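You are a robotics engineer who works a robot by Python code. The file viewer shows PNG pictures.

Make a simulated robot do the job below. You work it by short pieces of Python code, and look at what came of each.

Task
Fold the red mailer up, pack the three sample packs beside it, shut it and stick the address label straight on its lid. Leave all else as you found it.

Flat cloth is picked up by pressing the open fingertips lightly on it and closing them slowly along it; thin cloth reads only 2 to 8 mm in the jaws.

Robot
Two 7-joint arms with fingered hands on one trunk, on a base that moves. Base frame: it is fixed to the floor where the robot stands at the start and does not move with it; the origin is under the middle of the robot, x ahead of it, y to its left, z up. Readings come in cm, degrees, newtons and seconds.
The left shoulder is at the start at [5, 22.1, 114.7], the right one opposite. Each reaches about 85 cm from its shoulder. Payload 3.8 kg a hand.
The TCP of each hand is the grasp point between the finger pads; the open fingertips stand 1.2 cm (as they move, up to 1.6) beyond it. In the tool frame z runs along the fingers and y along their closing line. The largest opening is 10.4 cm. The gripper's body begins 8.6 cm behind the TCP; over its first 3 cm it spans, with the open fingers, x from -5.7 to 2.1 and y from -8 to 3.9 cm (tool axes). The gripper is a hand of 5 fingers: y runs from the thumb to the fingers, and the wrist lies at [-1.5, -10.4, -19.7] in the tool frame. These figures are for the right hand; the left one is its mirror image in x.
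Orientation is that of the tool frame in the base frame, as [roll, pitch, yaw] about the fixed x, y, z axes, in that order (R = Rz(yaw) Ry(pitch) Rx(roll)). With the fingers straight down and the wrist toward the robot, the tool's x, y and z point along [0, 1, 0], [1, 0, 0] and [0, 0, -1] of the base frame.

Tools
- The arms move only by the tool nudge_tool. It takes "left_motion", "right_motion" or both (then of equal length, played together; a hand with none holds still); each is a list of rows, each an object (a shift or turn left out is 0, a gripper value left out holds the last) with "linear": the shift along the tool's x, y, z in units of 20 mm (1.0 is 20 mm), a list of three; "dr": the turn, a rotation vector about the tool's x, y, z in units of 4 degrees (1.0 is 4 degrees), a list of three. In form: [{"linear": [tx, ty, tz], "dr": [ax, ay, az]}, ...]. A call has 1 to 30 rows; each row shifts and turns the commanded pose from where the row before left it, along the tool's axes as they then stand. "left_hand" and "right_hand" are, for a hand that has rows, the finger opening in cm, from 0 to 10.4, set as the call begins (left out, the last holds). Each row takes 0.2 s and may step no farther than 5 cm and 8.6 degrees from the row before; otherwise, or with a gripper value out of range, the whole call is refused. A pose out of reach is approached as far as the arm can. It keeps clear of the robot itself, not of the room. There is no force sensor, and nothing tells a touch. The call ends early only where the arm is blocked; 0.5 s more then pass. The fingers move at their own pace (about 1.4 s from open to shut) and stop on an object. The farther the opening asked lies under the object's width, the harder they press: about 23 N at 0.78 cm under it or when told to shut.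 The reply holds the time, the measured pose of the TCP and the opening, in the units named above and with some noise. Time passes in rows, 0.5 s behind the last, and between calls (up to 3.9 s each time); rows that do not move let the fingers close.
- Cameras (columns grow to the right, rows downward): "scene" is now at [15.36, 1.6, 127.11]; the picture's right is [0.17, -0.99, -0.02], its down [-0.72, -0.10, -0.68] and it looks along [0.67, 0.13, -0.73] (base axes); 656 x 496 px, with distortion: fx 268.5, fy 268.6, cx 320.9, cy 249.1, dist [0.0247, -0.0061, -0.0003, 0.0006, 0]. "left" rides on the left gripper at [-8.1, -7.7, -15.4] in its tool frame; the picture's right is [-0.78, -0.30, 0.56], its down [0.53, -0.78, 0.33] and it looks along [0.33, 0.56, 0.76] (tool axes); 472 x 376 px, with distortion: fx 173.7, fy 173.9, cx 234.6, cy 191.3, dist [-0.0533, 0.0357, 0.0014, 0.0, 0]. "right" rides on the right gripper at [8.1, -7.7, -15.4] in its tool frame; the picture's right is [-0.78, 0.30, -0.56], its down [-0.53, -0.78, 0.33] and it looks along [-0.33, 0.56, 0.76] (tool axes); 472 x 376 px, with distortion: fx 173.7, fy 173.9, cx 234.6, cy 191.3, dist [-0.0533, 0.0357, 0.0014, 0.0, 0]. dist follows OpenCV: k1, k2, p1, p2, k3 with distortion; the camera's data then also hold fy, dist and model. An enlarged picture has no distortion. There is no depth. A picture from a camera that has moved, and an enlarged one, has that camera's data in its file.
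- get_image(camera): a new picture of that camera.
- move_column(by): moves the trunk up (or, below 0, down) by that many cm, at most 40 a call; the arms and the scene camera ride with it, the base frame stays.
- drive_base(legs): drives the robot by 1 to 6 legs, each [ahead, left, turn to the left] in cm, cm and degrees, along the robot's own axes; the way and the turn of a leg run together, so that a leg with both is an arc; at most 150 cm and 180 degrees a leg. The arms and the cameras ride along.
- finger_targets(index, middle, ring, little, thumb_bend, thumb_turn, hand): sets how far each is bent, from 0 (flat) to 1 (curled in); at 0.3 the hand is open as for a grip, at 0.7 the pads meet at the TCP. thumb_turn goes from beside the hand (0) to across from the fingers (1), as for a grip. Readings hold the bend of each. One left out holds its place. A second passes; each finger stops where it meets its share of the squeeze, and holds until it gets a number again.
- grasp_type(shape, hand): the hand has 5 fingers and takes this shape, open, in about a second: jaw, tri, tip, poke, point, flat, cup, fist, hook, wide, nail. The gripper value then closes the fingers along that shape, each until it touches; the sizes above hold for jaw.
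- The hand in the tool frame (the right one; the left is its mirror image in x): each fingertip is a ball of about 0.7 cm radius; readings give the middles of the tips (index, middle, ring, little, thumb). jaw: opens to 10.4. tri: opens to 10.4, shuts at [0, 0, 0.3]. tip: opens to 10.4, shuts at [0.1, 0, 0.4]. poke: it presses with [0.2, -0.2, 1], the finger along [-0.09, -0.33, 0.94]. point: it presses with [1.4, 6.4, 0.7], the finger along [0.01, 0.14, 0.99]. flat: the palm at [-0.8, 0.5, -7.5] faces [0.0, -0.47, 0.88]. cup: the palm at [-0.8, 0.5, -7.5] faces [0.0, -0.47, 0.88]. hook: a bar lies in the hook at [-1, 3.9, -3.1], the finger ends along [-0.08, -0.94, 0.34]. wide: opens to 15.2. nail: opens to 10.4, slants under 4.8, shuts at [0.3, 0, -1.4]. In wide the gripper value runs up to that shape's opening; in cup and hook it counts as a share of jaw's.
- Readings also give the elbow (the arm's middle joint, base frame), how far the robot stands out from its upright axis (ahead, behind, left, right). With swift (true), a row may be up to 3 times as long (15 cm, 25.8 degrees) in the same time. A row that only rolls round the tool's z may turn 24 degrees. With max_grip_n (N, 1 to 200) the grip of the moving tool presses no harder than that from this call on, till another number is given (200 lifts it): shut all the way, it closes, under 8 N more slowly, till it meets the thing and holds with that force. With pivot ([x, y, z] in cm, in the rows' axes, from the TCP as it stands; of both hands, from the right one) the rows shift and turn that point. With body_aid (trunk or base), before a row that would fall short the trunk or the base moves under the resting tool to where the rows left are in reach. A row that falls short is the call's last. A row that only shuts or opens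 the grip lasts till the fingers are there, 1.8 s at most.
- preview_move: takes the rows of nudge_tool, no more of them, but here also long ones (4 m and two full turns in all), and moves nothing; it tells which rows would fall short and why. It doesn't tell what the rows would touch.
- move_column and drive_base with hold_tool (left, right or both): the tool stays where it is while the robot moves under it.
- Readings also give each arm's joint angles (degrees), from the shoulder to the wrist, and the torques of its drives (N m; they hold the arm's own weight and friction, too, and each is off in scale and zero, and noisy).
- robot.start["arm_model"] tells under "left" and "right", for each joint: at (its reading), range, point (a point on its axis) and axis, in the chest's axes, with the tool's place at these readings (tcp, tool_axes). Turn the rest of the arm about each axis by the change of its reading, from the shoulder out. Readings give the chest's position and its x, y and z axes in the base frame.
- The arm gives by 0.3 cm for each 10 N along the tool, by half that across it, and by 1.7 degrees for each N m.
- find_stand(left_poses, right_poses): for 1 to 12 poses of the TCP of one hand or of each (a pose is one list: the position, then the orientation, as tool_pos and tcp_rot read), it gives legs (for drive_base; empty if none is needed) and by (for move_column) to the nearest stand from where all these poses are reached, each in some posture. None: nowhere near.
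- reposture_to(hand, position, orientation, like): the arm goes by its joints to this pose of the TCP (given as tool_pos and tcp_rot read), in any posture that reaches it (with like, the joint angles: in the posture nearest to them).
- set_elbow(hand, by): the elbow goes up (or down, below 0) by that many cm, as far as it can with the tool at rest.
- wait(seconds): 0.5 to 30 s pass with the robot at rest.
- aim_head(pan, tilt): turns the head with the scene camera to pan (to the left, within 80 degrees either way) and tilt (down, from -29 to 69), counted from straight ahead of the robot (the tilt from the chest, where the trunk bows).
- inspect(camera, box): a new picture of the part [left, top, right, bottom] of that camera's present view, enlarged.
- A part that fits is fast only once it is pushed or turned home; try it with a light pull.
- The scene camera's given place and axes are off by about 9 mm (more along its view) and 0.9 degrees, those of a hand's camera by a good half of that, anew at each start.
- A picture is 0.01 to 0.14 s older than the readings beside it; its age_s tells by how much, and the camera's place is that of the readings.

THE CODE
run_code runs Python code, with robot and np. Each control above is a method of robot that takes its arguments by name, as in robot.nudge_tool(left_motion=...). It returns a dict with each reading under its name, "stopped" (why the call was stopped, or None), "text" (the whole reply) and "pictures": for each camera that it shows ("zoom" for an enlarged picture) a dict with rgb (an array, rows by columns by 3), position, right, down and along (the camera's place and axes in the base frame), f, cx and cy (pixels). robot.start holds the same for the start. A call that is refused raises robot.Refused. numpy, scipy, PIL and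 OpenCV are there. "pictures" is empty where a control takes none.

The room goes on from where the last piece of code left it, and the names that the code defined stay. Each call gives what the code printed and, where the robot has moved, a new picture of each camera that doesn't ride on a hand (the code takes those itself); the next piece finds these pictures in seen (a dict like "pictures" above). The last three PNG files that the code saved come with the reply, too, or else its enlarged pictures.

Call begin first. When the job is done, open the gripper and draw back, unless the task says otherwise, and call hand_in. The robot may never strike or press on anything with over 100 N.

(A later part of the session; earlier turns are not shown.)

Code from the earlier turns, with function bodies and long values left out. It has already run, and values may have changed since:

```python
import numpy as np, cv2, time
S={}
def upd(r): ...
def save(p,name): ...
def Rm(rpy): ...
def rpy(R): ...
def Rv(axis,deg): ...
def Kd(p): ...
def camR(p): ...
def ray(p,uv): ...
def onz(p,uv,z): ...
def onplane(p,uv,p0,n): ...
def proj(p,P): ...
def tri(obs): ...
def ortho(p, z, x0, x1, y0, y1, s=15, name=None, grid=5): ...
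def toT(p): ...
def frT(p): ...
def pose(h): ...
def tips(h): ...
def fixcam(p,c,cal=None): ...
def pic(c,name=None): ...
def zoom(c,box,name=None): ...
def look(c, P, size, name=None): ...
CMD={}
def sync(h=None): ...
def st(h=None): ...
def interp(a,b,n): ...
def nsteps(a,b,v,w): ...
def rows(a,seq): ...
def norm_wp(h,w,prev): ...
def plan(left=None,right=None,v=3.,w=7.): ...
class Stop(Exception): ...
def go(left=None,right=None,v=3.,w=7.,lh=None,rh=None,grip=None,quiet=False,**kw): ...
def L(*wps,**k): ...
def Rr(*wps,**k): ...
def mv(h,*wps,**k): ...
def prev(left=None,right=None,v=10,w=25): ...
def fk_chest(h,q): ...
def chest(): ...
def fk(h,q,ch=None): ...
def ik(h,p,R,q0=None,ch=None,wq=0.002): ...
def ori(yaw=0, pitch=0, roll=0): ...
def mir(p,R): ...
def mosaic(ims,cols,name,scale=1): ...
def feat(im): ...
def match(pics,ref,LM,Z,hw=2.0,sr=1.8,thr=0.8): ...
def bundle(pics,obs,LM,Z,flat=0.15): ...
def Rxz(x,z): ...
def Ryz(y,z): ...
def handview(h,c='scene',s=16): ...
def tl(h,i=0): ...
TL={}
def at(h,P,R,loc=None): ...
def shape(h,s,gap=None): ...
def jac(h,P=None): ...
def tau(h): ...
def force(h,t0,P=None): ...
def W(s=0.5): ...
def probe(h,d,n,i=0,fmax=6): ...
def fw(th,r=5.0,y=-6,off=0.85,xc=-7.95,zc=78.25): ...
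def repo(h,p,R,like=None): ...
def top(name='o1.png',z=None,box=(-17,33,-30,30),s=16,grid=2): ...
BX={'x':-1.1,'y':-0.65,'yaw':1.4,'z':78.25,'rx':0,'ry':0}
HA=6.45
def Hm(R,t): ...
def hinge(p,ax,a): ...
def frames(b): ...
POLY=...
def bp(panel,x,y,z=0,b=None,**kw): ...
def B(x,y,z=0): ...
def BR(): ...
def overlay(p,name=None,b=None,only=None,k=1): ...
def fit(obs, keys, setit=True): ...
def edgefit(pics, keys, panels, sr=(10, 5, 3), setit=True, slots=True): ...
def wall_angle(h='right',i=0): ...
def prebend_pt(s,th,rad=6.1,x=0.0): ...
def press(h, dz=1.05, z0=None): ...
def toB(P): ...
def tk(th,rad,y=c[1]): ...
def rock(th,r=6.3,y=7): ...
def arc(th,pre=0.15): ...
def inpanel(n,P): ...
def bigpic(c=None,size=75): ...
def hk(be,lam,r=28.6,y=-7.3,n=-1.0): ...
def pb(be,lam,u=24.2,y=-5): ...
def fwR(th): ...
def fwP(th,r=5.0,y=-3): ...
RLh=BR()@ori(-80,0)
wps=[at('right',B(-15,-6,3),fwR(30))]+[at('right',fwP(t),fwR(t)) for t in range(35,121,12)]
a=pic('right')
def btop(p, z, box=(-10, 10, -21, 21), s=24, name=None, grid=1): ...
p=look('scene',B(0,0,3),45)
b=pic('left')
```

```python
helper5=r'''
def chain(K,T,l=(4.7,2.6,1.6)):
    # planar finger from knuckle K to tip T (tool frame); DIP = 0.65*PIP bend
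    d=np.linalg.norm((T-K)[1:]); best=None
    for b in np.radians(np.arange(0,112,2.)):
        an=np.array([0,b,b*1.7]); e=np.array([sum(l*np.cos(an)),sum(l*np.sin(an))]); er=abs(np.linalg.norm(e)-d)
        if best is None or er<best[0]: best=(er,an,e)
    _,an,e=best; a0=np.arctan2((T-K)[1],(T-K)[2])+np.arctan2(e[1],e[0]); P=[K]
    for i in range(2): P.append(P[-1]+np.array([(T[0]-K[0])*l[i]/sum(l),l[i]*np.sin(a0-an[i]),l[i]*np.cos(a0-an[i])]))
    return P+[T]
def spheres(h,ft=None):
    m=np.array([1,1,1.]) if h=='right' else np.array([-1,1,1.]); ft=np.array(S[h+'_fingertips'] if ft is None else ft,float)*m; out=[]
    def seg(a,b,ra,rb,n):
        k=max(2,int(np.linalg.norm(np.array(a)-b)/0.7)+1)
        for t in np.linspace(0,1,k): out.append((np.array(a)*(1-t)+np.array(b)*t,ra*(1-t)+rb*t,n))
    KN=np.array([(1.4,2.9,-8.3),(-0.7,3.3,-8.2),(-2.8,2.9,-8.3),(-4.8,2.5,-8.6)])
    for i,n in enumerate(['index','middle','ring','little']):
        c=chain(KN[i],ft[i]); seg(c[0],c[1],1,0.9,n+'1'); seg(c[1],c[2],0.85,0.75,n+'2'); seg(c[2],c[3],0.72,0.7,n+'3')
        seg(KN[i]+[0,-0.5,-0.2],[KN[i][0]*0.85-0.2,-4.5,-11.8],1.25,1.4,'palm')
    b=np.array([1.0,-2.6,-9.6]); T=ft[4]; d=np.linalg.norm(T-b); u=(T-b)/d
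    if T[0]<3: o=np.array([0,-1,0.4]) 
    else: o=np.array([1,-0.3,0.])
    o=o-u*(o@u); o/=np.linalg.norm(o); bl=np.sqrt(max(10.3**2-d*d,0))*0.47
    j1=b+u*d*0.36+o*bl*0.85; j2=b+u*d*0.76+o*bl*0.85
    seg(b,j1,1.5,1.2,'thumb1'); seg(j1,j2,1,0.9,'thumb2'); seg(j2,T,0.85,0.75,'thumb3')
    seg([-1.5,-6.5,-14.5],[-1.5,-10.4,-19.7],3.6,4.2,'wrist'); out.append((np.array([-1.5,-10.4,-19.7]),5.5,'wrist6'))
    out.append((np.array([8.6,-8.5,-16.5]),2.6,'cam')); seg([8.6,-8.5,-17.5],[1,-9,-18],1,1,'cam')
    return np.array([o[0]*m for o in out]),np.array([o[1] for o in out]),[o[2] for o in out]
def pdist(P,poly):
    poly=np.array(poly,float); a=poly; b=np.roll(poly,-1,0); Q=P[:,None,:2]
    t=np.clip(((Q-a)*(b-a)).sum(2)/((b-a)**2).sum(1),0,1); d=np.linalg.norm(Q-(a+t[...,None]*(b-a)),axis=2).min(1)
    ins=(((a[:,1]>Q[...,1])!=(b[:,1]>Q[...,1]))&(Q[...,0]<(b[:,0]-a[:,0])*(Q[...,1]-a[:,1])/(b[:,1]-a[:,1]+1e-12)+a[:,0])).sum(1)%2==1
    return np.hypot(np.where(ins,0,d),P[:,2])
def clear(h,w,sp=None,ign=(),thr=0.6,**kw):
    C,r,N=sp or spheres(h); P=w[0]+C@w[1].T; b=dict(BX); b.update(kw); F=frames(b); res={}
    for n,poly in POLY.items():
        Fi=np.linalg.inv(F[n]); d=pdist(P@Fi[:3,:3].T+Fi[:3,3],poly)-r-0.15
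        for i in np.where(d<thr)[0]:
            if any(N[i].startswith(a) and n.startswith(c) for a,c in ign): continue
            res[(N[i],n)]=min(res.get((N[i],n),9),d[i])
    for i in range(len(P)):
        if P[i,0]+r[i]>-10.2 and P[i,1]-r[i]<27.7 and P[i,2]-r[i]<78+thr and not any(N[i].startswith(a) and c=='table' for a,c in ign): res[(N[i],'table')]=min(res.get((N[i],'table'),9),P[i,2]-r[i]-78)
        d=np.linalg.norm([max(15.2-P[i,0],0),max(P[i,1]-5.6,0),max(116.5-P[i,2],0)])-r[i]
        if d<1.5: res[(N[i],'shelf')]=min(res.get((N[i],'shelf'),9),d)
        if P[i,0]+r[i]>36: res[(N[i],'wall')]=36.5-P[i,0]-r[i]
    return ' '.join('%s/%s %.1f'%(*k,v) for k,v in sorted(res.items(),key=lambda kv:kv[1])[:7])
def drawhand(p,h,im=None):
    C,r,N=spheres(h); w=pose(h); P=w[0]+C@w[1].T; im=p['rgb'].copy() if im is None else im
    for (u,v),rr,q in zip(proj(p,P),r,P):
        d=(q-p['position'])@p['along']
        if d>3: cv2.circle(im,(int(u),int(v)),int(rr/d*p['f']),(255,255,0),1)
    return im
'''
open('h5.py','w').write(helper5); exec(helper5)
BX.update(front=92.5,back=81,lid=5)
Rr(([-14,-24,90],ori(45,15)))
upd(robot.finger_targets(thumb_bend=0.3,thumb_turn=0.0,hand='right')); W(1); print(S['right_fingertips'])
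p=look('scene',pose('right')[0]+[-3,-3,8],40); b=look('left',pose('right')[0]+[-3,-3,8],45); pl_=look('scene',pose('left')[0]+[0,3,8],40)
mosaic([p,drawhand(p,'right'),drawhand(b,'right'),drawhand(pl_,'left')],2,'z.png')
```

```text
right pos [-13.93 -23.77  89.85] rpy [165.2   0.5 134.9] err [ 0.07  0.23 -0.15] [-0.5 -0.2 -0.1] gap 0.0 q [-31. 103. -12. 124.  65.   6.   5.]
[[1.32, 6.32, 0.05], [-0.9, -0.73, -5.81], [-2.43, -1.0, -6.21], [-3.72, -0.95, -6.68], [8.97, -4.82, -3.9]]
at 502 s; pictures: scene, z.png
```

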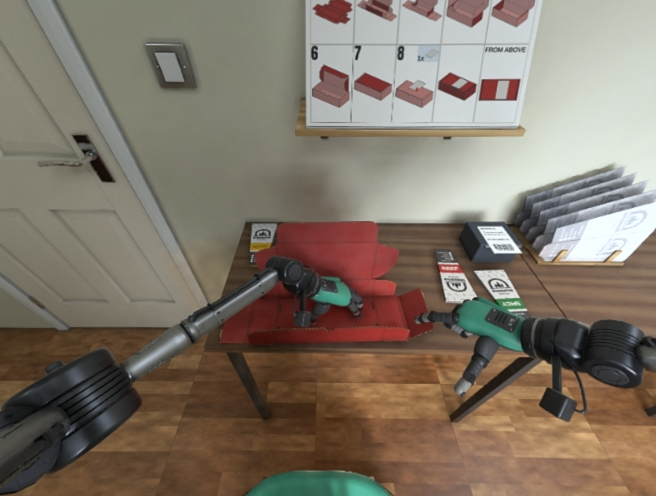

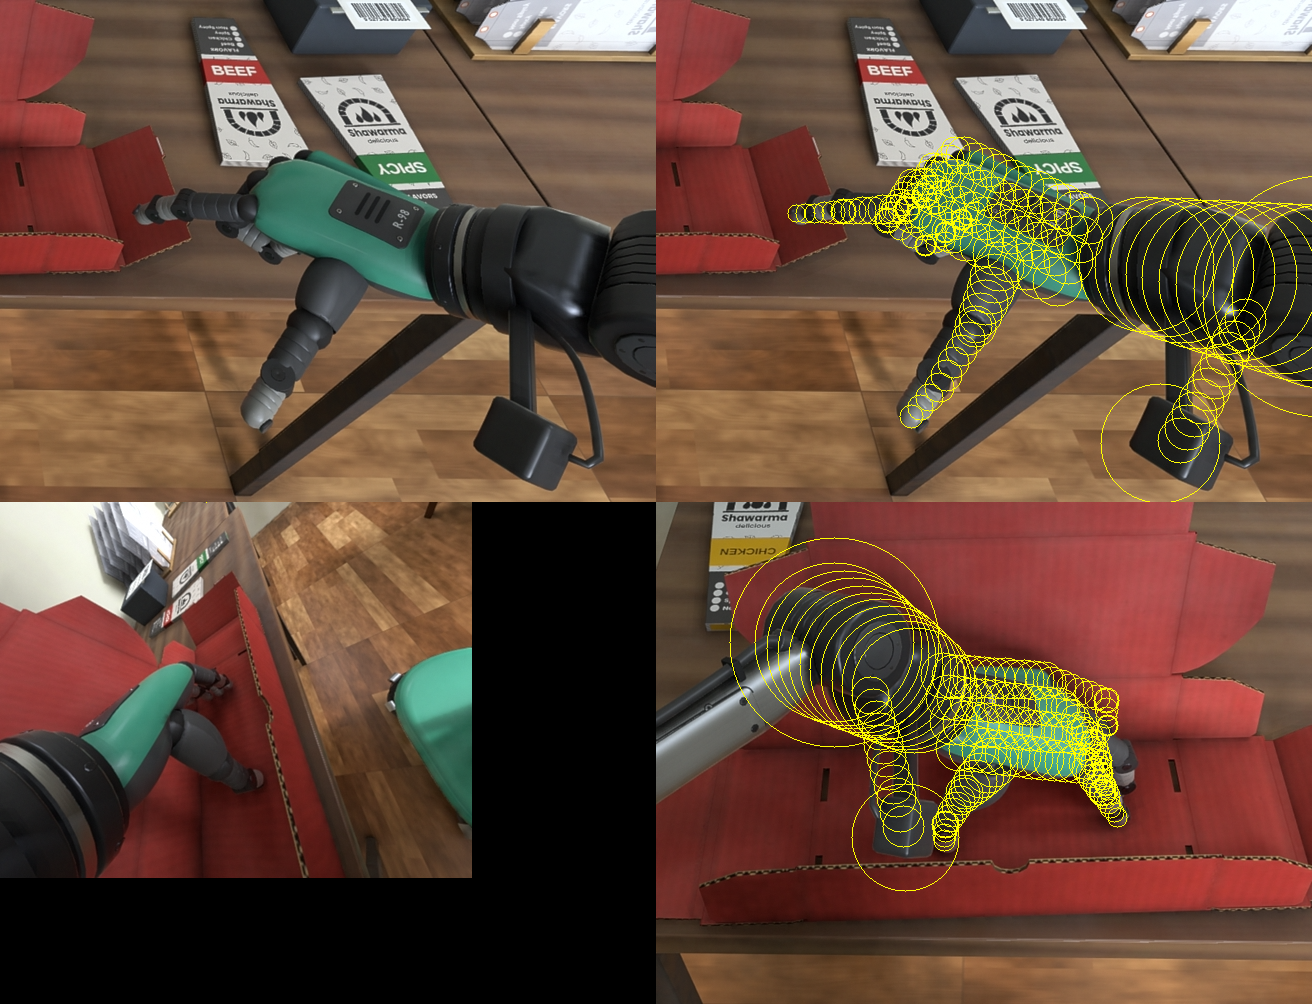

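```python
shape('right','point')
def earw(h,fb,a,r=4.2,ht=4.3,yaw=None,pitch=12,off=0.87):
    s=1 if h=='left' else -1; n='ear'+fb+('L' if s>0 else 'R'); sx=-1 if fb=='F' else 1
    if yaw is None: yaw=np.interp(a,[0,115],[10,60]) if fb=='F' else np.interp(a,[0,40,115],[85,80,50])
    return at(h,bp(n,sx*(HA+ht),s*(12.55+r),-off,**{n:a}),BR()@ori(-s*yaw,pitch))
for a_ in (-15,0,30,60,90,118):
    w=earw('right','F',a_); print(a_,clear('right',w,earFR=max(a_,0)),ik('right',*w,q0=[0,25,-10,110,30,-50,0])[0].round(0))
print()
for a_ in (-15,0,20,40,60,90,118):
    w=earw('right','B',a_,r=np.interp(a_,[0,60],[5.2,4.3]),ht=3.6); print(a_,clear('right',w,earBR=max(a_,0),earFR=90),ik('right',*w,q0=[0,25,-10,110,30,-50,0]))
```

```text
right point [[1.32, 6.32, 0.05], [-0.9, -0.73, -5.81], [-2.43, -1.0, -6.21], [-3.72, -0.95, -6.68], [1.79, 2.98, -2.63]] 0.0
-15  [-34.  20.  -0. 126.  16. -39.  -0.]
0 index3/earFR 0.0 [-32.  20.  -1. 125.  16. -40.   0.]
30 index3/earFR 0.0 [-23.  37.  -4. 117.  38. -36. -10.]
60 index3/earFR 0.0 [-13.  39.  -7. 108.  60. -41. -34.]
90 index3/earFR 0.0 [ -3.  31.  -5.  99.  68. -56. -54.]
118 index3/earFR 0.0 index2/earFR 0.4 [  4.  28.  -6.  92.  71. -65. -65.]

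-15  (array([  59.02,   15.33,    2.88,   11.  ,   53.48,  -82.17, -115.11]), np.float64(3.2276627776062212))
0 index2/earBR -0.2 index3/earBR -0.2 thumb2/innerR 0.3 thumb3/innerR 0.4 (array([  58.67,   16.03,    3.09,   11.02,   53.59,  -83.59, -115.6 ]), np.float64(2.379377932929908))
20 thumb2/innerR -0.1 thumb3/innerR -0.0 index3/earBR 0.0 index2/earBR 0.0 (array([  57.67,   16.48,    3.98,   11.31,   54.06,  -84.27, -114.52]), np.float64(0.48428761025002176))
40 index3/earBR 0.0 index2/earBR 0.3 thumb2/innerR 0.4 thumb3/innerR 0.4 (array([  42.16,   18.57,   -2.03,   37.71,   64.57,  -86.98, -101.71]), np.float64(0.005523291292949037))
60 index3/earBR 0.0 index2/earBR 0.5 (array([ 28.45,  21.43,  -3.5 ,  59.03,  69.9 , -81.27, -87.6 ]), np.float64(0.0027136037199107974))
90 index3/earBR 0.0 (array([ 14.8 ,  24.41,  -5.28,  78.79,  70.27, -69.19, -70.38]), np.float64(0.001785888345909339))
118 index3/earBR 0.0 (array([  8.07,  26.83,  -9.67,  89.31,  65.43, -57.47, -54.73]), np.float64(0.0015022598991765806))
at 506 s; pictures: scene
```

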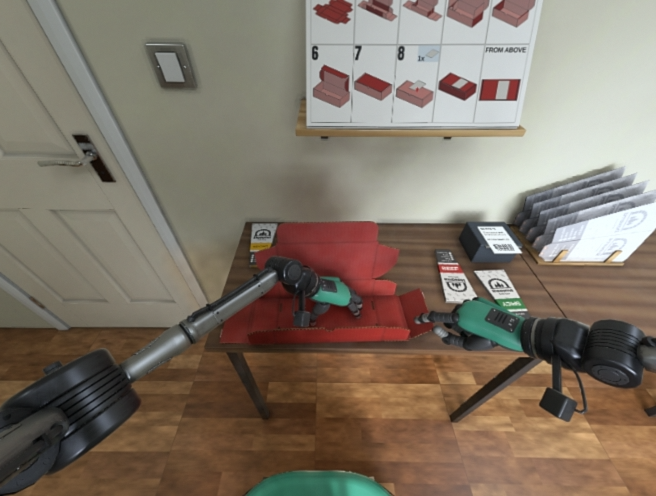

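```python
w=earw('right','F',-25)
repo('right',w[0]+[0,0,6],w[1],like=[-30,25,-5,128,15,-45,0])
Rr(w,v=2,quiet=True)
Rr(*[earw('right','F',a_) for a_ in list(range(-10,111,10))+[116]],v=0.8); W(0.5)
p1=look('scene',B(0,-10,3),30)
Rr(*[earw('right','F',a_) for a_ in (105,90,75,60)],v=1); Rr(CMD['right'][0]+[-2,-5,7],v=2)
p=look('scene',B(0,-10,3),30); a=pic('right')
mosaic([p1,p,btop(p,5.8,(-10,10,-21,-2),s=26,grid=2),btop(a,5.8,(-10,10,-21,-2),s=26,grid=2)],2,'z.png')
```

```text
right pos [-16.36 -20.16  87.27] rpy [167.8  -0.1 101.8] err [ 0.05 -0.17 -0.12] [ 0.1 -0.2  0. ] gap 0.0 q [-36.  25.   2. 138.  15. -47.   7.]
right pos [ -5.74 -18.83  81.01] rpy [167.8   0.2 151.6] err [ 0.07 -0.01 -0.09] [ 0.1 -0.3 -0.2] gap 0.0 q [ 11.  48. -29.  92.  90. -46. -62.]
right pos [ -8.91 -21.6   81.03] rpy [167.6   0.1 127.8] err [ 0.05 -0.08 -0.11] [ 0.2 -0.4 -0.1] gap 9.59 q [ -7.  56. -22. 108.  63. -26. -21.]
right pos [-10.81 -26.34  88.32] rpy [167.5   0.1 127.9] err [0.15 0.18 0.18] [ 0.2 -0.5  0. ] gap 9.59 q [-26.  80.  -6. 118.  81. -16. -20.]
at 525 s; pictures: scene, z.png
```

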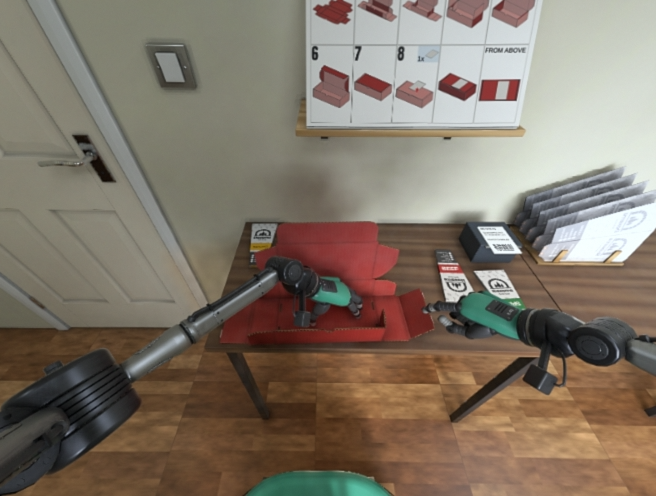

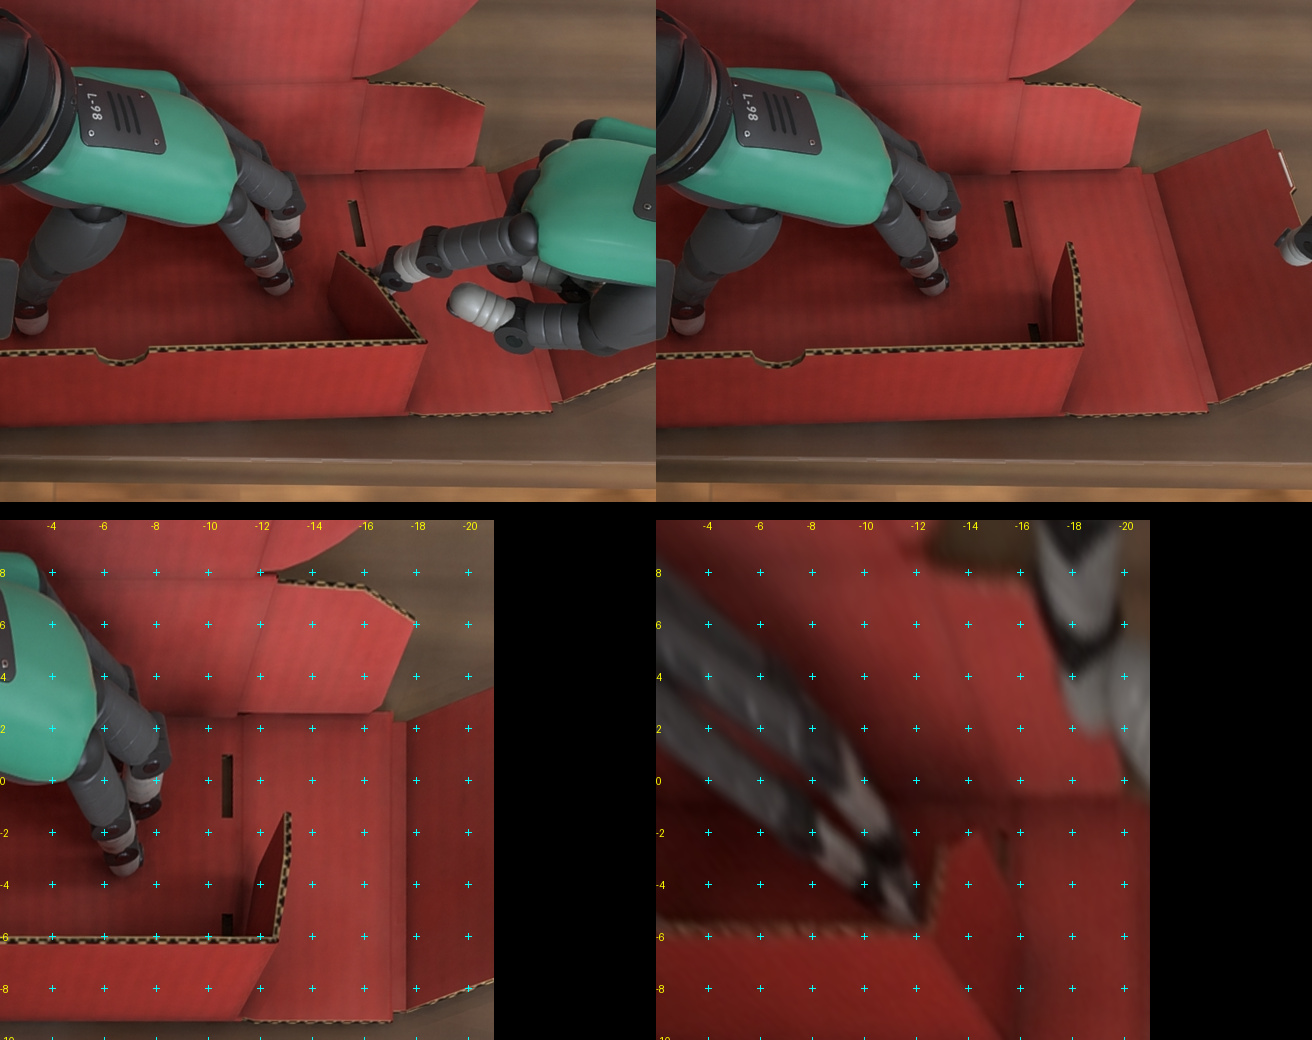

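```python
w=earw('right','F',62); Rr((w[0]+[0,0,3],w[1]),w,v=2,quiet=True)
Rr(*[earw('right','F',a_) for a_ in (75,90,100,110,118,126)],v=0.8); W(0.5)
Rr(*[earw('right','F',a_) for a_ in (115,100,85,68)],v=1,quiet=True); Rr(CMD['right'][0]+[0,-6,9],v=2)
p=look('scene',B(0,-10,3),30)
mosaic([p,btop(p,5.8,(-10,10,-21,-2),s=26,grid=2)],2,'z.png')
```

```text
right pos [ -6.21 -18.26  81.07] rpy [167.8   0.  151.8] err [-0.12 -0.14 -0.04] [ 0.2 -0.1  0. ] gap 0.03 q [ 12.  50. -32.  93.  90. -44. -61.]
right pos [ -8.31 -27.22  90.14] rpy [167.7   0.4 131.5] err [0.   0.05 0.01] [-0.1 -0.5  0.2] gap 9.62 q [-11.  80. -15. 114.  96. -23. -35.]
at 538 s; pictures: scene, z.png
```

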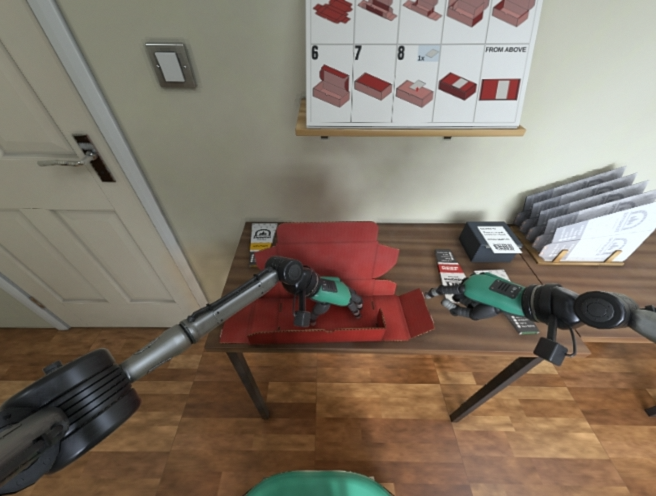

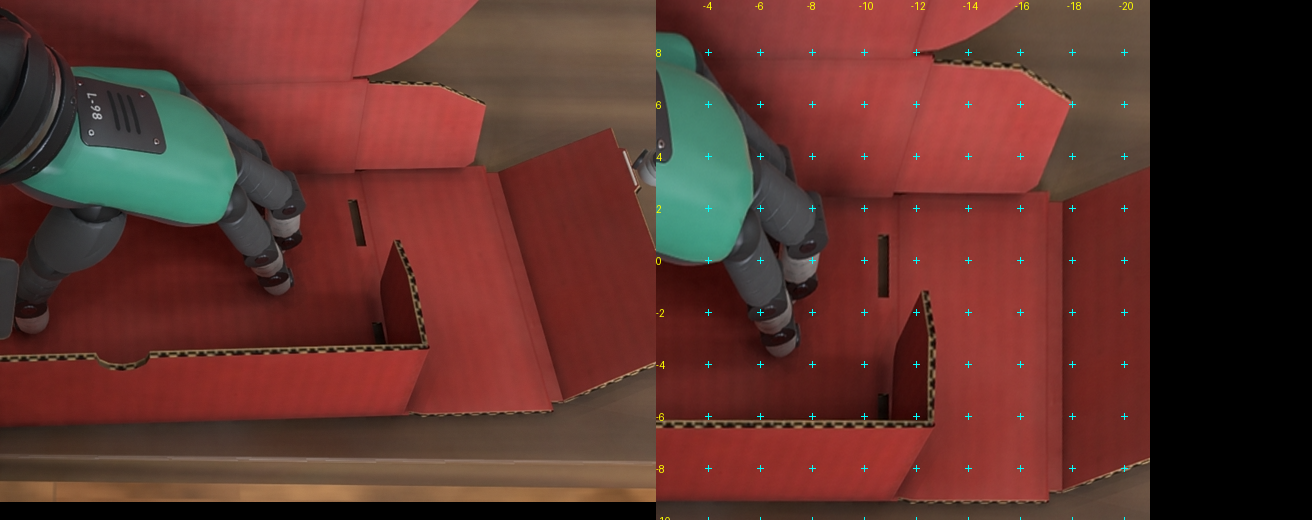

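```python
BX['earFR']=89
L(CMD['left'][0]+[0,0,3],v=1); RL2=BR()@ori(-25,0)
L((B(-1.5,2,11),RLh),(B(-3,20,12),BR()@ori(-45,0)),(B(-0.3,22.6,8),RL2),lh=7.6)
repo('right',[-4,-24,104],ori(20,15),like=[10,25,-10,115,20,-75,0])
r=upd(robot.drive_base(legs=[[6,0,0]],hold_tool='both')); print(r['stopped']); st(); sync(); print(chest()[0])
upd(robot.aim_head(pan=0,tilt=47))
p=bigpic(size=60); a=pic('right'); b=pic('left')
edgefit([p,a,b],['x','y','yaw','back','lid'],[k for k in POLY if k not in('front','earFL','earFR')],sr=(10,8,4,3))
L((B(-0.3,22.6,3),RL2),v=2); press('left',1.1)
TL['right']=tl('right')
def tp(be,lam,r=29.8,y=-6,n=-0.87): return at('right',bp('tuck',r,y,n,back=be,lid=lam,tuck=0),BR()@ori(5,12))
wps=[tp(78,3,34,-16),tp(78,3,34),tp(78,3)]+[tp(84,9),tp(88,12),tp(93,14)]
prev(right=wps)
for w,(be,lam) in zip(wps,[(81,5)]*3+[(84,9),(88,12),(93,14)]): print(clear('right',w,back=be,lid=lam))
```

```text
left pos [-2.96 -2.58 81.28] rpy [-179.8   -0.1   11.7] err [ 0.02 -0.06  0.23] [ 0.2 -0.1 -0.1] gap 10.16 q [ 40.  16. -56.  75.  63. -58. -42.]
left pos [-3.49 21.36 86.06] rpy [179.7  -0.2  67. ] err [-0.19 -0.04 -0.19] [ 0.1 -0.4  0.2] gap 7.49 q [ 18.  51. -36. 110.  39. -54.  18.]
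right pos [ -3.99 -23.91 103.99] rpy [164.9  -0.2 109.8] err [ 0.01  0.09 -0.01] [ 0.2 -0.  -0.2] gap 9.62 q [  2.  38.   8. 130.  46. -72.   2.]
None
left pos [-3.48 21.36 86.09] rpy [180.   -0.2  66.7] err [-0.18 -0.03 -0.16] [ 0.2 -0.1 -0.1] gap 7.49 q [  7.  59. -33. 121.  34. -52.  26.]
right pos [ -4.   -23.89 104.02] rpy [164.9  -0.2 109.9] err [-0.    0.11  0.02] [ 0.2 -0.  -0.1] gap 9.62 q [-12.  36.  18. 141.  48. -73.   1.]
[-45.52   1.3  126.34]
{'x': -2.25, 'y': -1.17, 'yaw': 1.58, 'back': 82.15, 'lid': 3.94} n 335 med px 0.49
left pos [-2.89 21.23 81.29] rpy [-179.9   -0.2   66.7] err [ 0.29 -0.18  0.04] [ 0.2  0.  -0.1] gap 7.49 q [  6.  54. -36. 114.  30. -47.  24.]
press [  2.15  -1.68 -20.66] [ 1.12 18.89 78.92  1.54 20.61 79.03 -7.08 23.04 78.91]
right hand would fall short: row 6 (row 6: joint 4 at its end (1 is at the shoulder); short by 0.3 cm and 0.0 degrees; the last pose is in reach with the trunk moved by 5.0 cm; with body_aid the robot looks for a place from which the rows are in reach)
right fingertips at the last pose, as now bent (base frame): [[51.6, 16.9, 101.1], [45.5, 11.2, 105.3], [45.9, 9.6, 105.7], [46.4, 8.5, 106.2], [48.0, 15.6, 103.1]]


index2/tuck 0.3 thumb3/tuck 0.4
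index2/tuck -0.6 index3/tuck -0.6
index2/tuck -0.5 index3/tuck -0.5
index2/tuck -0.3 index3/tuck -0.3
at 552 s; pictures: scene, 603_zoom.png
```

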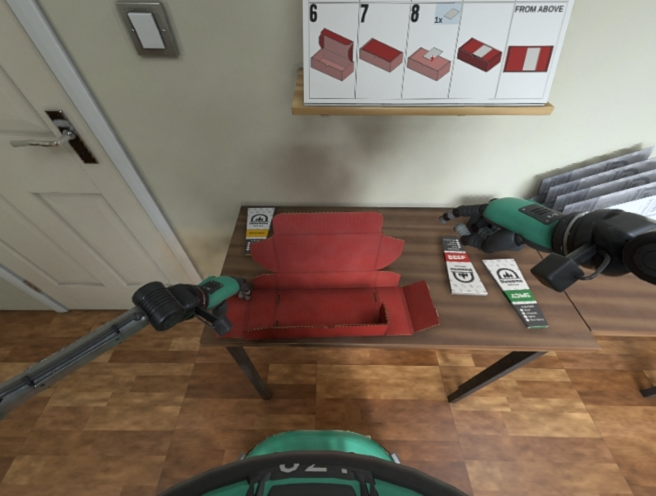

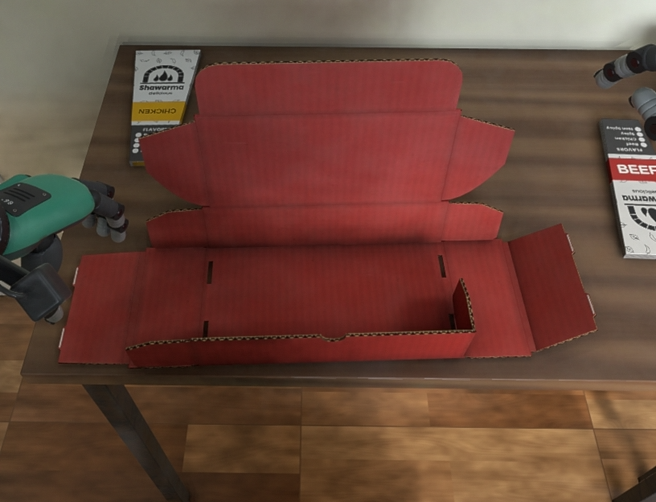

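```python
def tp(be,lam,w=16.0,n=-1.1): return at('right',bp('wingR',20.5,-w,n,back=be,lid=lam),BR()@ori(72,30))
wps=[tp(78,3,20,-1.5),tp(78,3)]+[tp(85,7),tp(90,10),tp(96,13)]
for w,(be,lam) in zip(wps,[(82,4)]*2+[(85,7),(90,10),(96,13)]): print(clear('right',w,back=be,lid=lam),ik('right',*w))
prev(right=[([-4,-30,98],ori(60,25))]+wps)
```

```text
(array([ 33.49,  20.68,  13.57,  52.15,  76.51, -95.23, -94.5 ]), np.float64(0.004230897568993578))
 (array([ 28.45,  17.95,  11.1 ,  61.52,  77.71, -91.9 , -89.49]), np.float64(0.0032512760666449513))
index2/wingR -0.2 index3/wingR -0.1 (array([ 22.81,  18.9 ,  11.52,  69.47,  80.18, -92.05, -86.57]), np.float64(0.0026760269562231364))
index2/wingR -0.0 index3/wingR 0.0 (array([ 18.95,  19.46,  12.09,  74.28,  81.67, -92.  , -85.19]), np.float64(0.002401903334932165))
index2/wingR 0.2 index3/wingR 0.2 (array([ 14.7 ,  19.92,  12.92,  78.95,  83.12, -91.84, -84.3 ]), np.float64(0.0021768955145449512))
every row is in reach
right fingertips at the last pose, as now bent (base frame): [[57.7, 8.6, 92.2], [60.6, -0.1, 93.7], [62.3, -0.5, 93.9], [63.5, -0.6, 94.4], [57.5, 4.4, 92.9]]
at 552 s; pictures: scene
```

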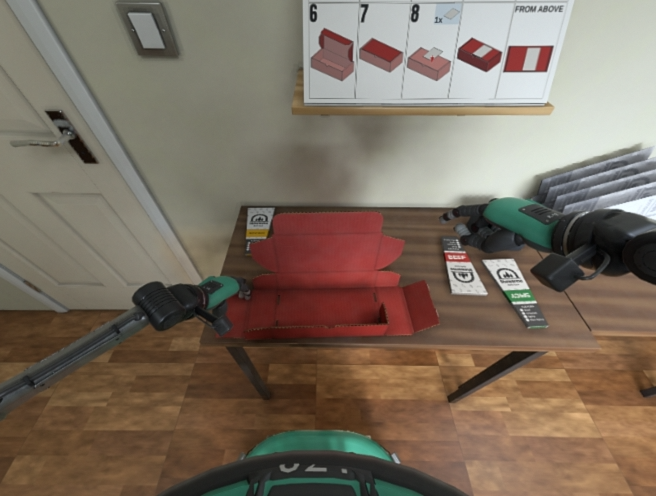

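```python
Rr(([-4,-30,98],ori(60,25)),wps[0],v=2.5,quiet=True); Rr(*wps[1:],v=1); W(0.5)
def fitlid(be,lam,sr=(14,8,4,3)):
    BX.update(back=be,lid=lam)
    global p,a,b
    p=bigpic(size=60); a=pic('right'); b=pic('left')
    edgefit([p,a,b],['back','lid'],['lid','tuck','wingL','earBR','earBL'],sr=sr)
fitlid(94,10); m1=overlay(p)
Rr(tp(90,10),tp(85,7),tp(78,3),v=1.2); W(0.5)
fitlid(88,4)
mosaic([m1,overlay(p),btop(p,6.2,(-10,10,-21,21),s=15,grid=2),overlay(a,k=1.33)],2,'z.png')
```

```text
right pos [  2.37 -22.74  89.03] rpy [149.9   0.  163.6] err [ 0.15 -0.01 -0.04] [ 0.1 -0.   0. ] gap 9.62 q [ 13.  31.   1.  79.  97. -82. -84.]
{'back': 99.4, 'lid': 6.01} n 142 med px 1.19
right pos [  8.05 -22.61  88.34] rpy [149.8  -0.2 163.8] err [ 0.07 -0.04 -0.42] [0.2 0.1 0.2] gap 9.62 q [ 28.  28.  -4.  60.  94. -83. -90.]
{'back': 95.5, 'lid': -13.07} n 107 med px 0.3
at 562 s; pictures: scene, z.png
```

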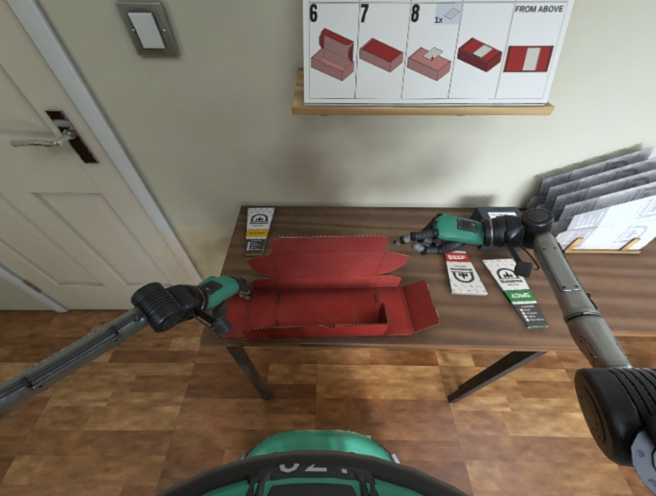

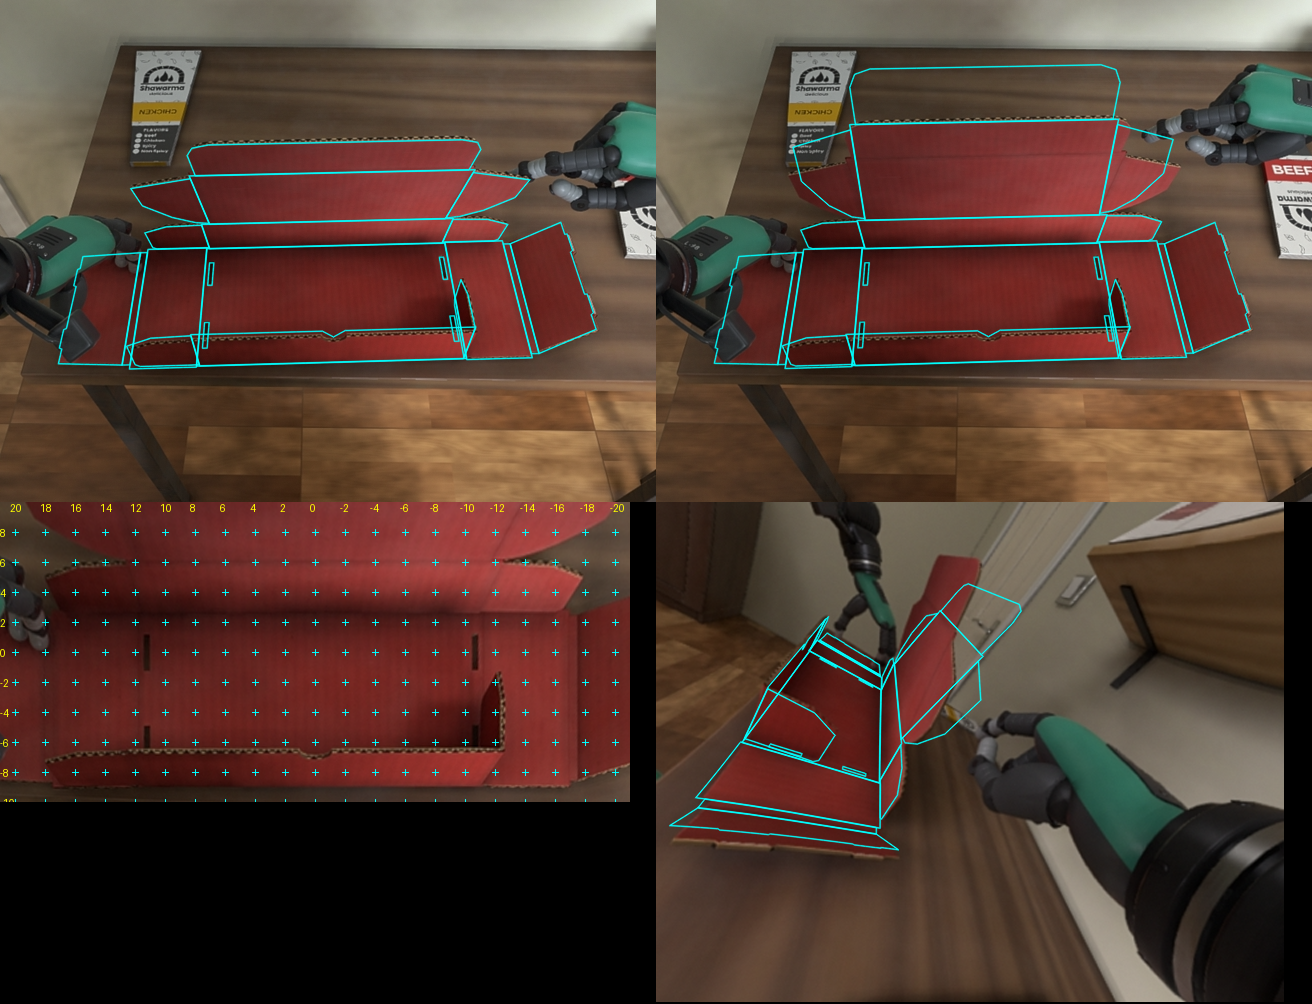

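```python
BX.update(back=94,lid=5,front=90)
Rq=BR()@ori(25,45)
def pb(be,lam,u=29.5,y=-5): return at('right',bp('tuck',u,y,0.85,back=be,lid=lam,tuck=lam*0.2),Rq)
Rr(tp(78,3,24,-1.5),([-6,-32,96],ori(55,35)),pb(104,8,y=-14),pb(104,8),v=2.5)
Rr(pb(94,5),pb(86,0),pb(78,-5),pb(72,-9),pb(68,-11),v=1.2); W(1)
fitlid(68,-10); m1=overlay(p)
Rr(pb(76,-6),pb(84,0),pb(100,4),v=1.5); W(0.5)
fitlid(80,-2)
mosaic([m1,overlay(p)],2,'z.png')
```

```text
right pos [-7.57 -9.48 94.99] rpy [135.    0.4 116.7] err [ 0.23 -0.01 -0.06] [-0.4 -0.2  0.1] gap 9.62 q [-39.  11.  -4. 135.  61. -20. -57.]
right pos [12.09 -9.   94.04] rpy [135.    0.2 116.8] err [ 0.28 -0.07 -0.04] [-0.2 -0.1  0.2] gap 0.0 q [  4.  16. -13. 102.  48. -20. -32.]
{'back': 59.93, 'lid': -0.44} n 113 med px 0.55
right pos [-5.04 -9.59 95.95] rpy [135.    0.3 116.8] err [ 0.09 -0.2  -0.07] [-0.3 -0.1  0.2] gap 9.61 q [-32.  20.  -7. 134.  42. -16. -31.]
{'back': 70.58, 'lid': 3.47} n 115 med px 0.7
at 575 s; pictures: scene, z.png
```

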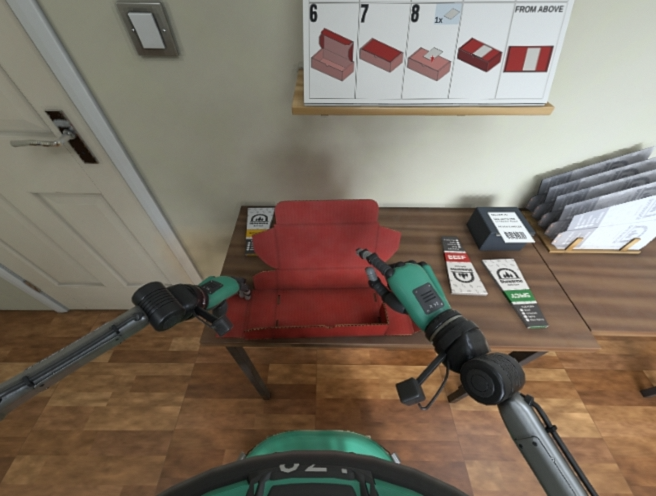

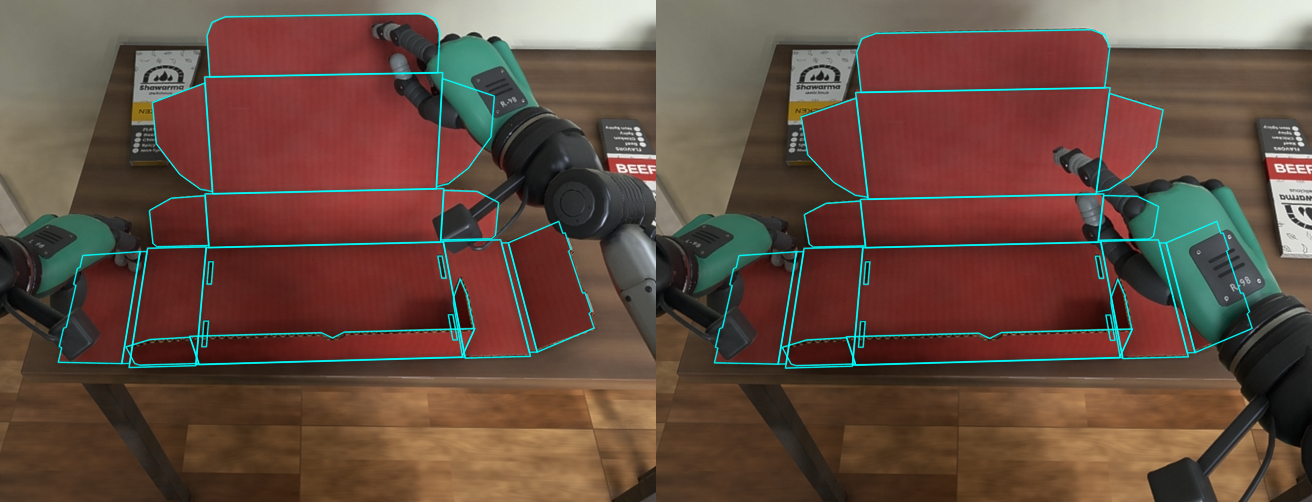

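```python
Rr(pb(100,4,y=-18),([-6,-32,94],ori(55,35)),v=2.5,quiet=True)
Rr(tp(66,3,21,-1.5),v=2.5); Rr(tp(66,3),v=1.2,quiet=True)
Rr(tp(72,5),tp(78,6),tp(84,7),tp(91,7),v=1); W(0.5)
fitlid(92,6); m1=overlay(p)
Rr(tp(84,5),tp(76,3),v=1.2); W(0.5)
fitlid(86,4,(8,6,4,3))
mosaic([m1,overlay(p),btop(p,6.2,(-10,10,-21,21),s=15,grid=2),overlay(a,k=1.33)],2,'z.png')
```

```text
right pos [ 11.21 -27.52  87.54] rpy [149.8   0.3 163.7] err [-0.04 -0.04 -0.03] [ 0.1 -0.3  0.1] gap 9.61 q [ 49.  36. -39.  32. -57.  81.  74.]
right pos [  4.27 -22.88  89.07] rpy [150.    0.4 163.6] err [-0.   -0.21 -0.18] [-0.1 -0.4  0. ] gap 0.0 q [ 27.  52. -35.  74. -52.  63.  87.]
{'back': 91.02, 'lid': 6.64} n 143 med px 1.22
right pos [  8.52 -22.59  88.67] rpy [150.    0.4 163.5] err [ 0.07 -0.03  0.04] [-0.1 -0.4 -0.1] gap 9.62 q [ 36.  44. -38.  61. -55.  68.  85.]
{'back': 83.31, 'lid': 6.91} n 149 med px 1.3
at 588 s; pictures: scene, z.png
```

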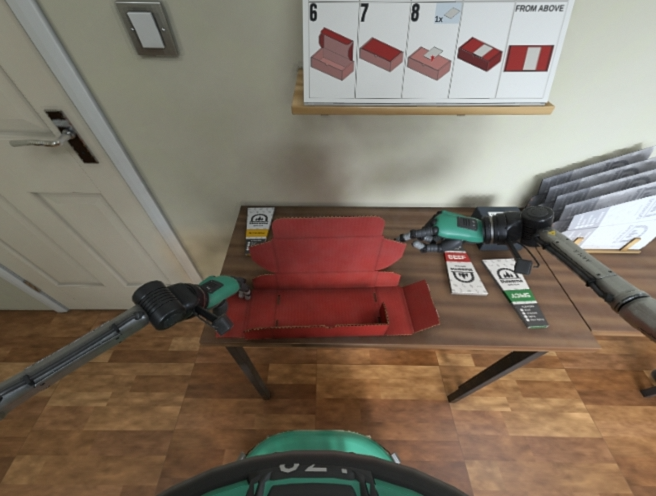

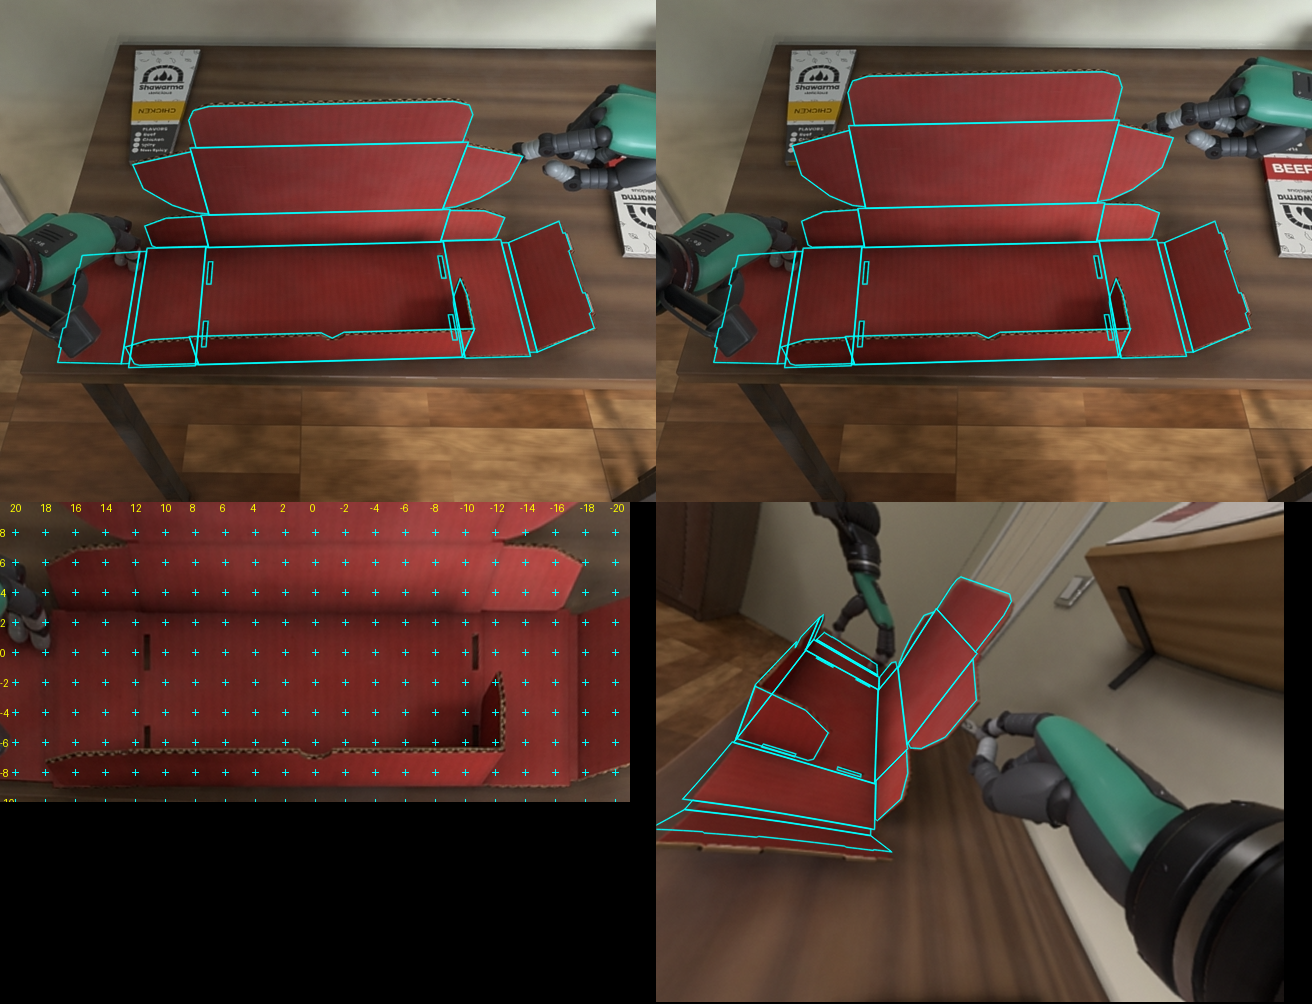

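```python
BX.update(back=84,lid=6)
Rr(tp(76,3,23,-1.5),v=2,quiet=True)
L(CMD['left'][0]+[0,0,3],v=1,quiet=True); RLh=BR()@ori(-80,0)
L((B(-0.3,22.6,9),RL2),(B(-3,19,12),BR()@ori(-45,0)),(B(-1.5,3,11),RLh),(B(-1.0,1,3),RLh),lh=10.4)
press('left',1.1); print(clear('left',pose('left'),ign=[('','base'),('','table')]))
def eb(h,a_): return earw(h,'B',a_,r=np.interp(a_,[0,60],[5.0,4.3]),ht=np.interp(a_,[0,60],[3.8,4.2]),pitch=np.interp(a_,[20,80],[6,12]),yaw=np.interp(a_,[0,40,125],[82,75,50]),off=np.interp(a_,[0,40],[1.05,0.87]))
for a_ in (-15,0,20,40,60,90,126):
    w=eb('right',a_); print(a_,clear('right',w,earBR=max(a_,0)),ik('right',*w,q0=[20,25,-10,70,70,-80,-70]))
```

```text
left pos [-3.35 -0.2  81.01] rpy [179.9   0.2  11.7] err [-0.07  0.   -0.24] [-0.1  0.2  0.1] gap 9.66 q [ 33.  27. -57.  92.  60. -57. -34.]
press [  0.81  -3.03 -14.87] [-2.45 -5.86 79.04 -0.81 -5.73 79.17 -4.33  5.52 79.04]

-15  (array([ 36.71,  24.54, -12.99,  50.81,  70.82, -85.28, -93.88]), np.float64(0.0011034770131949033))
0 index3/earBR 0.0 index2/earBR 0.1 (array([ 33.28,  26.15, -12.08,  55.76,  71.76, -85.87, -92.41]), np.float64(0.0008119757658132816))
20 index3/earBR 0.1 index2/earBR 0.2 (array([ 25.27,  28.46,  -9.59,  67.1 ,  72.76, -84.11, -85.91]), np.float64(0.0003059552571479207))
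40 index3/earBR 0.1 index2/earBR 0.4 (array([ 18.17,  29.12,  -6.36,  75.14,  74.15, -81.74, -81.82]), np.float64(0.00016676825582163807))
60 index3/earBR 0.1 (array([ 10.3 ,  28.45,  -2.66,  83.69,  73.83, -77.38, -76.16]), np.float64(0.0003362532972265169))
90 index3/earBR 0.1 (array([  0.46,  25.19,   1.15,  94.49,  69.73, -70.52, -67.95]), np.float64(0.0005991648966277283))
126 index3/earBR 0.1 (array([ -5.98,  19.24,   1.54, 103.49,  58.44, -63.91, -56.3 ]), np.float64(0.0008425660892590539))
at 596 s; pictures: scene
```

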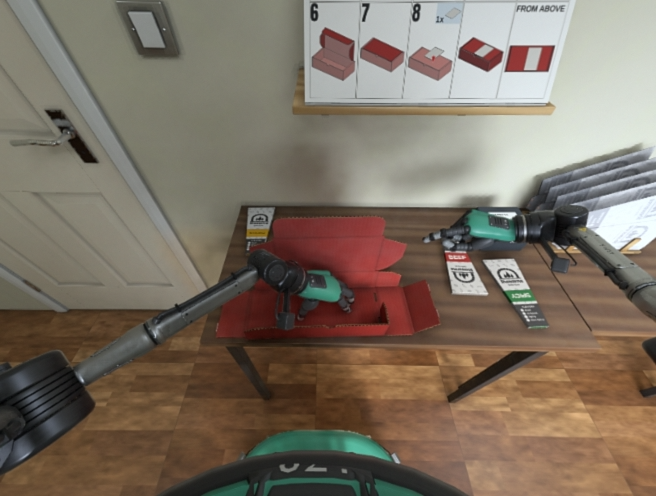

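```python
w=eb('right',-18)
prev(right=[(w[0]+[0,-2,6],w[1]),w]+[eb('right',a_) for a_ in range(0,127,21)])
Rr((w[0]+[0,-2,6],w[1]),w,v=2)
Rr(*[eb('right',a_) for a_ in list(range(-10,121,10))+[125]],v=0.8); W(0.5)
p1=look('scene',B(0,-10,3),30)
Rr(*[eb('right',a_) for a_ in (115,100,85,70)],v=1,quiet=True); Rr(CMD['right'][0]+[-2,-4,3],CMD['right'][0]+[-6,-8,9],v=2)
p=look('scene',B(0,-10,3),30); a=pic('right')
mosaic([p1,p,btop(p,6.0,(-10,10,-21,-2),s=26,grid=2),btop(a,6.0,(-10,10,-21,-2),s=26,grid=2)],2,'z.png')
```

```text
every row is in reach
right fingertips at the last pose, as now bent (base frame): [[54.2, 12.8, 82.8], [54.0, 4.5, 87.0], [55.5, 3.7, 87.4], [56.6, 3.2, 87.9], [52.7, 9.4, 84.8]]
right pos [  8.14 -24.43  81.16] rpy [173.8   0.3 173.6] err [-0.08 -0.11  0.01] [ 0.2 -0.3  0. ] gap 9.62 q [ 48.  38. -53.  50. -74.  70.  86.]
right pos [ -1.8  -17.93  81.54] rpy [167.7   0.2 141.6] err [ 0.08 -0.33 -0.04] [ 0.1 -0.3  0. ] gap 0.0 q [ 22.  64. -54. 103. -94.  22. 142.]
right pos [ -5.81 -30.44  90.56] rpy [169.    0.1 157.6] err [-0.02 -0.23 -0.1 ] [-0.  -0.1 -0.2] gap 0.0 q [ 13.  86. -38. 103. -46.  44.  95.]
at 615 s; pictures: scene, z.png
```

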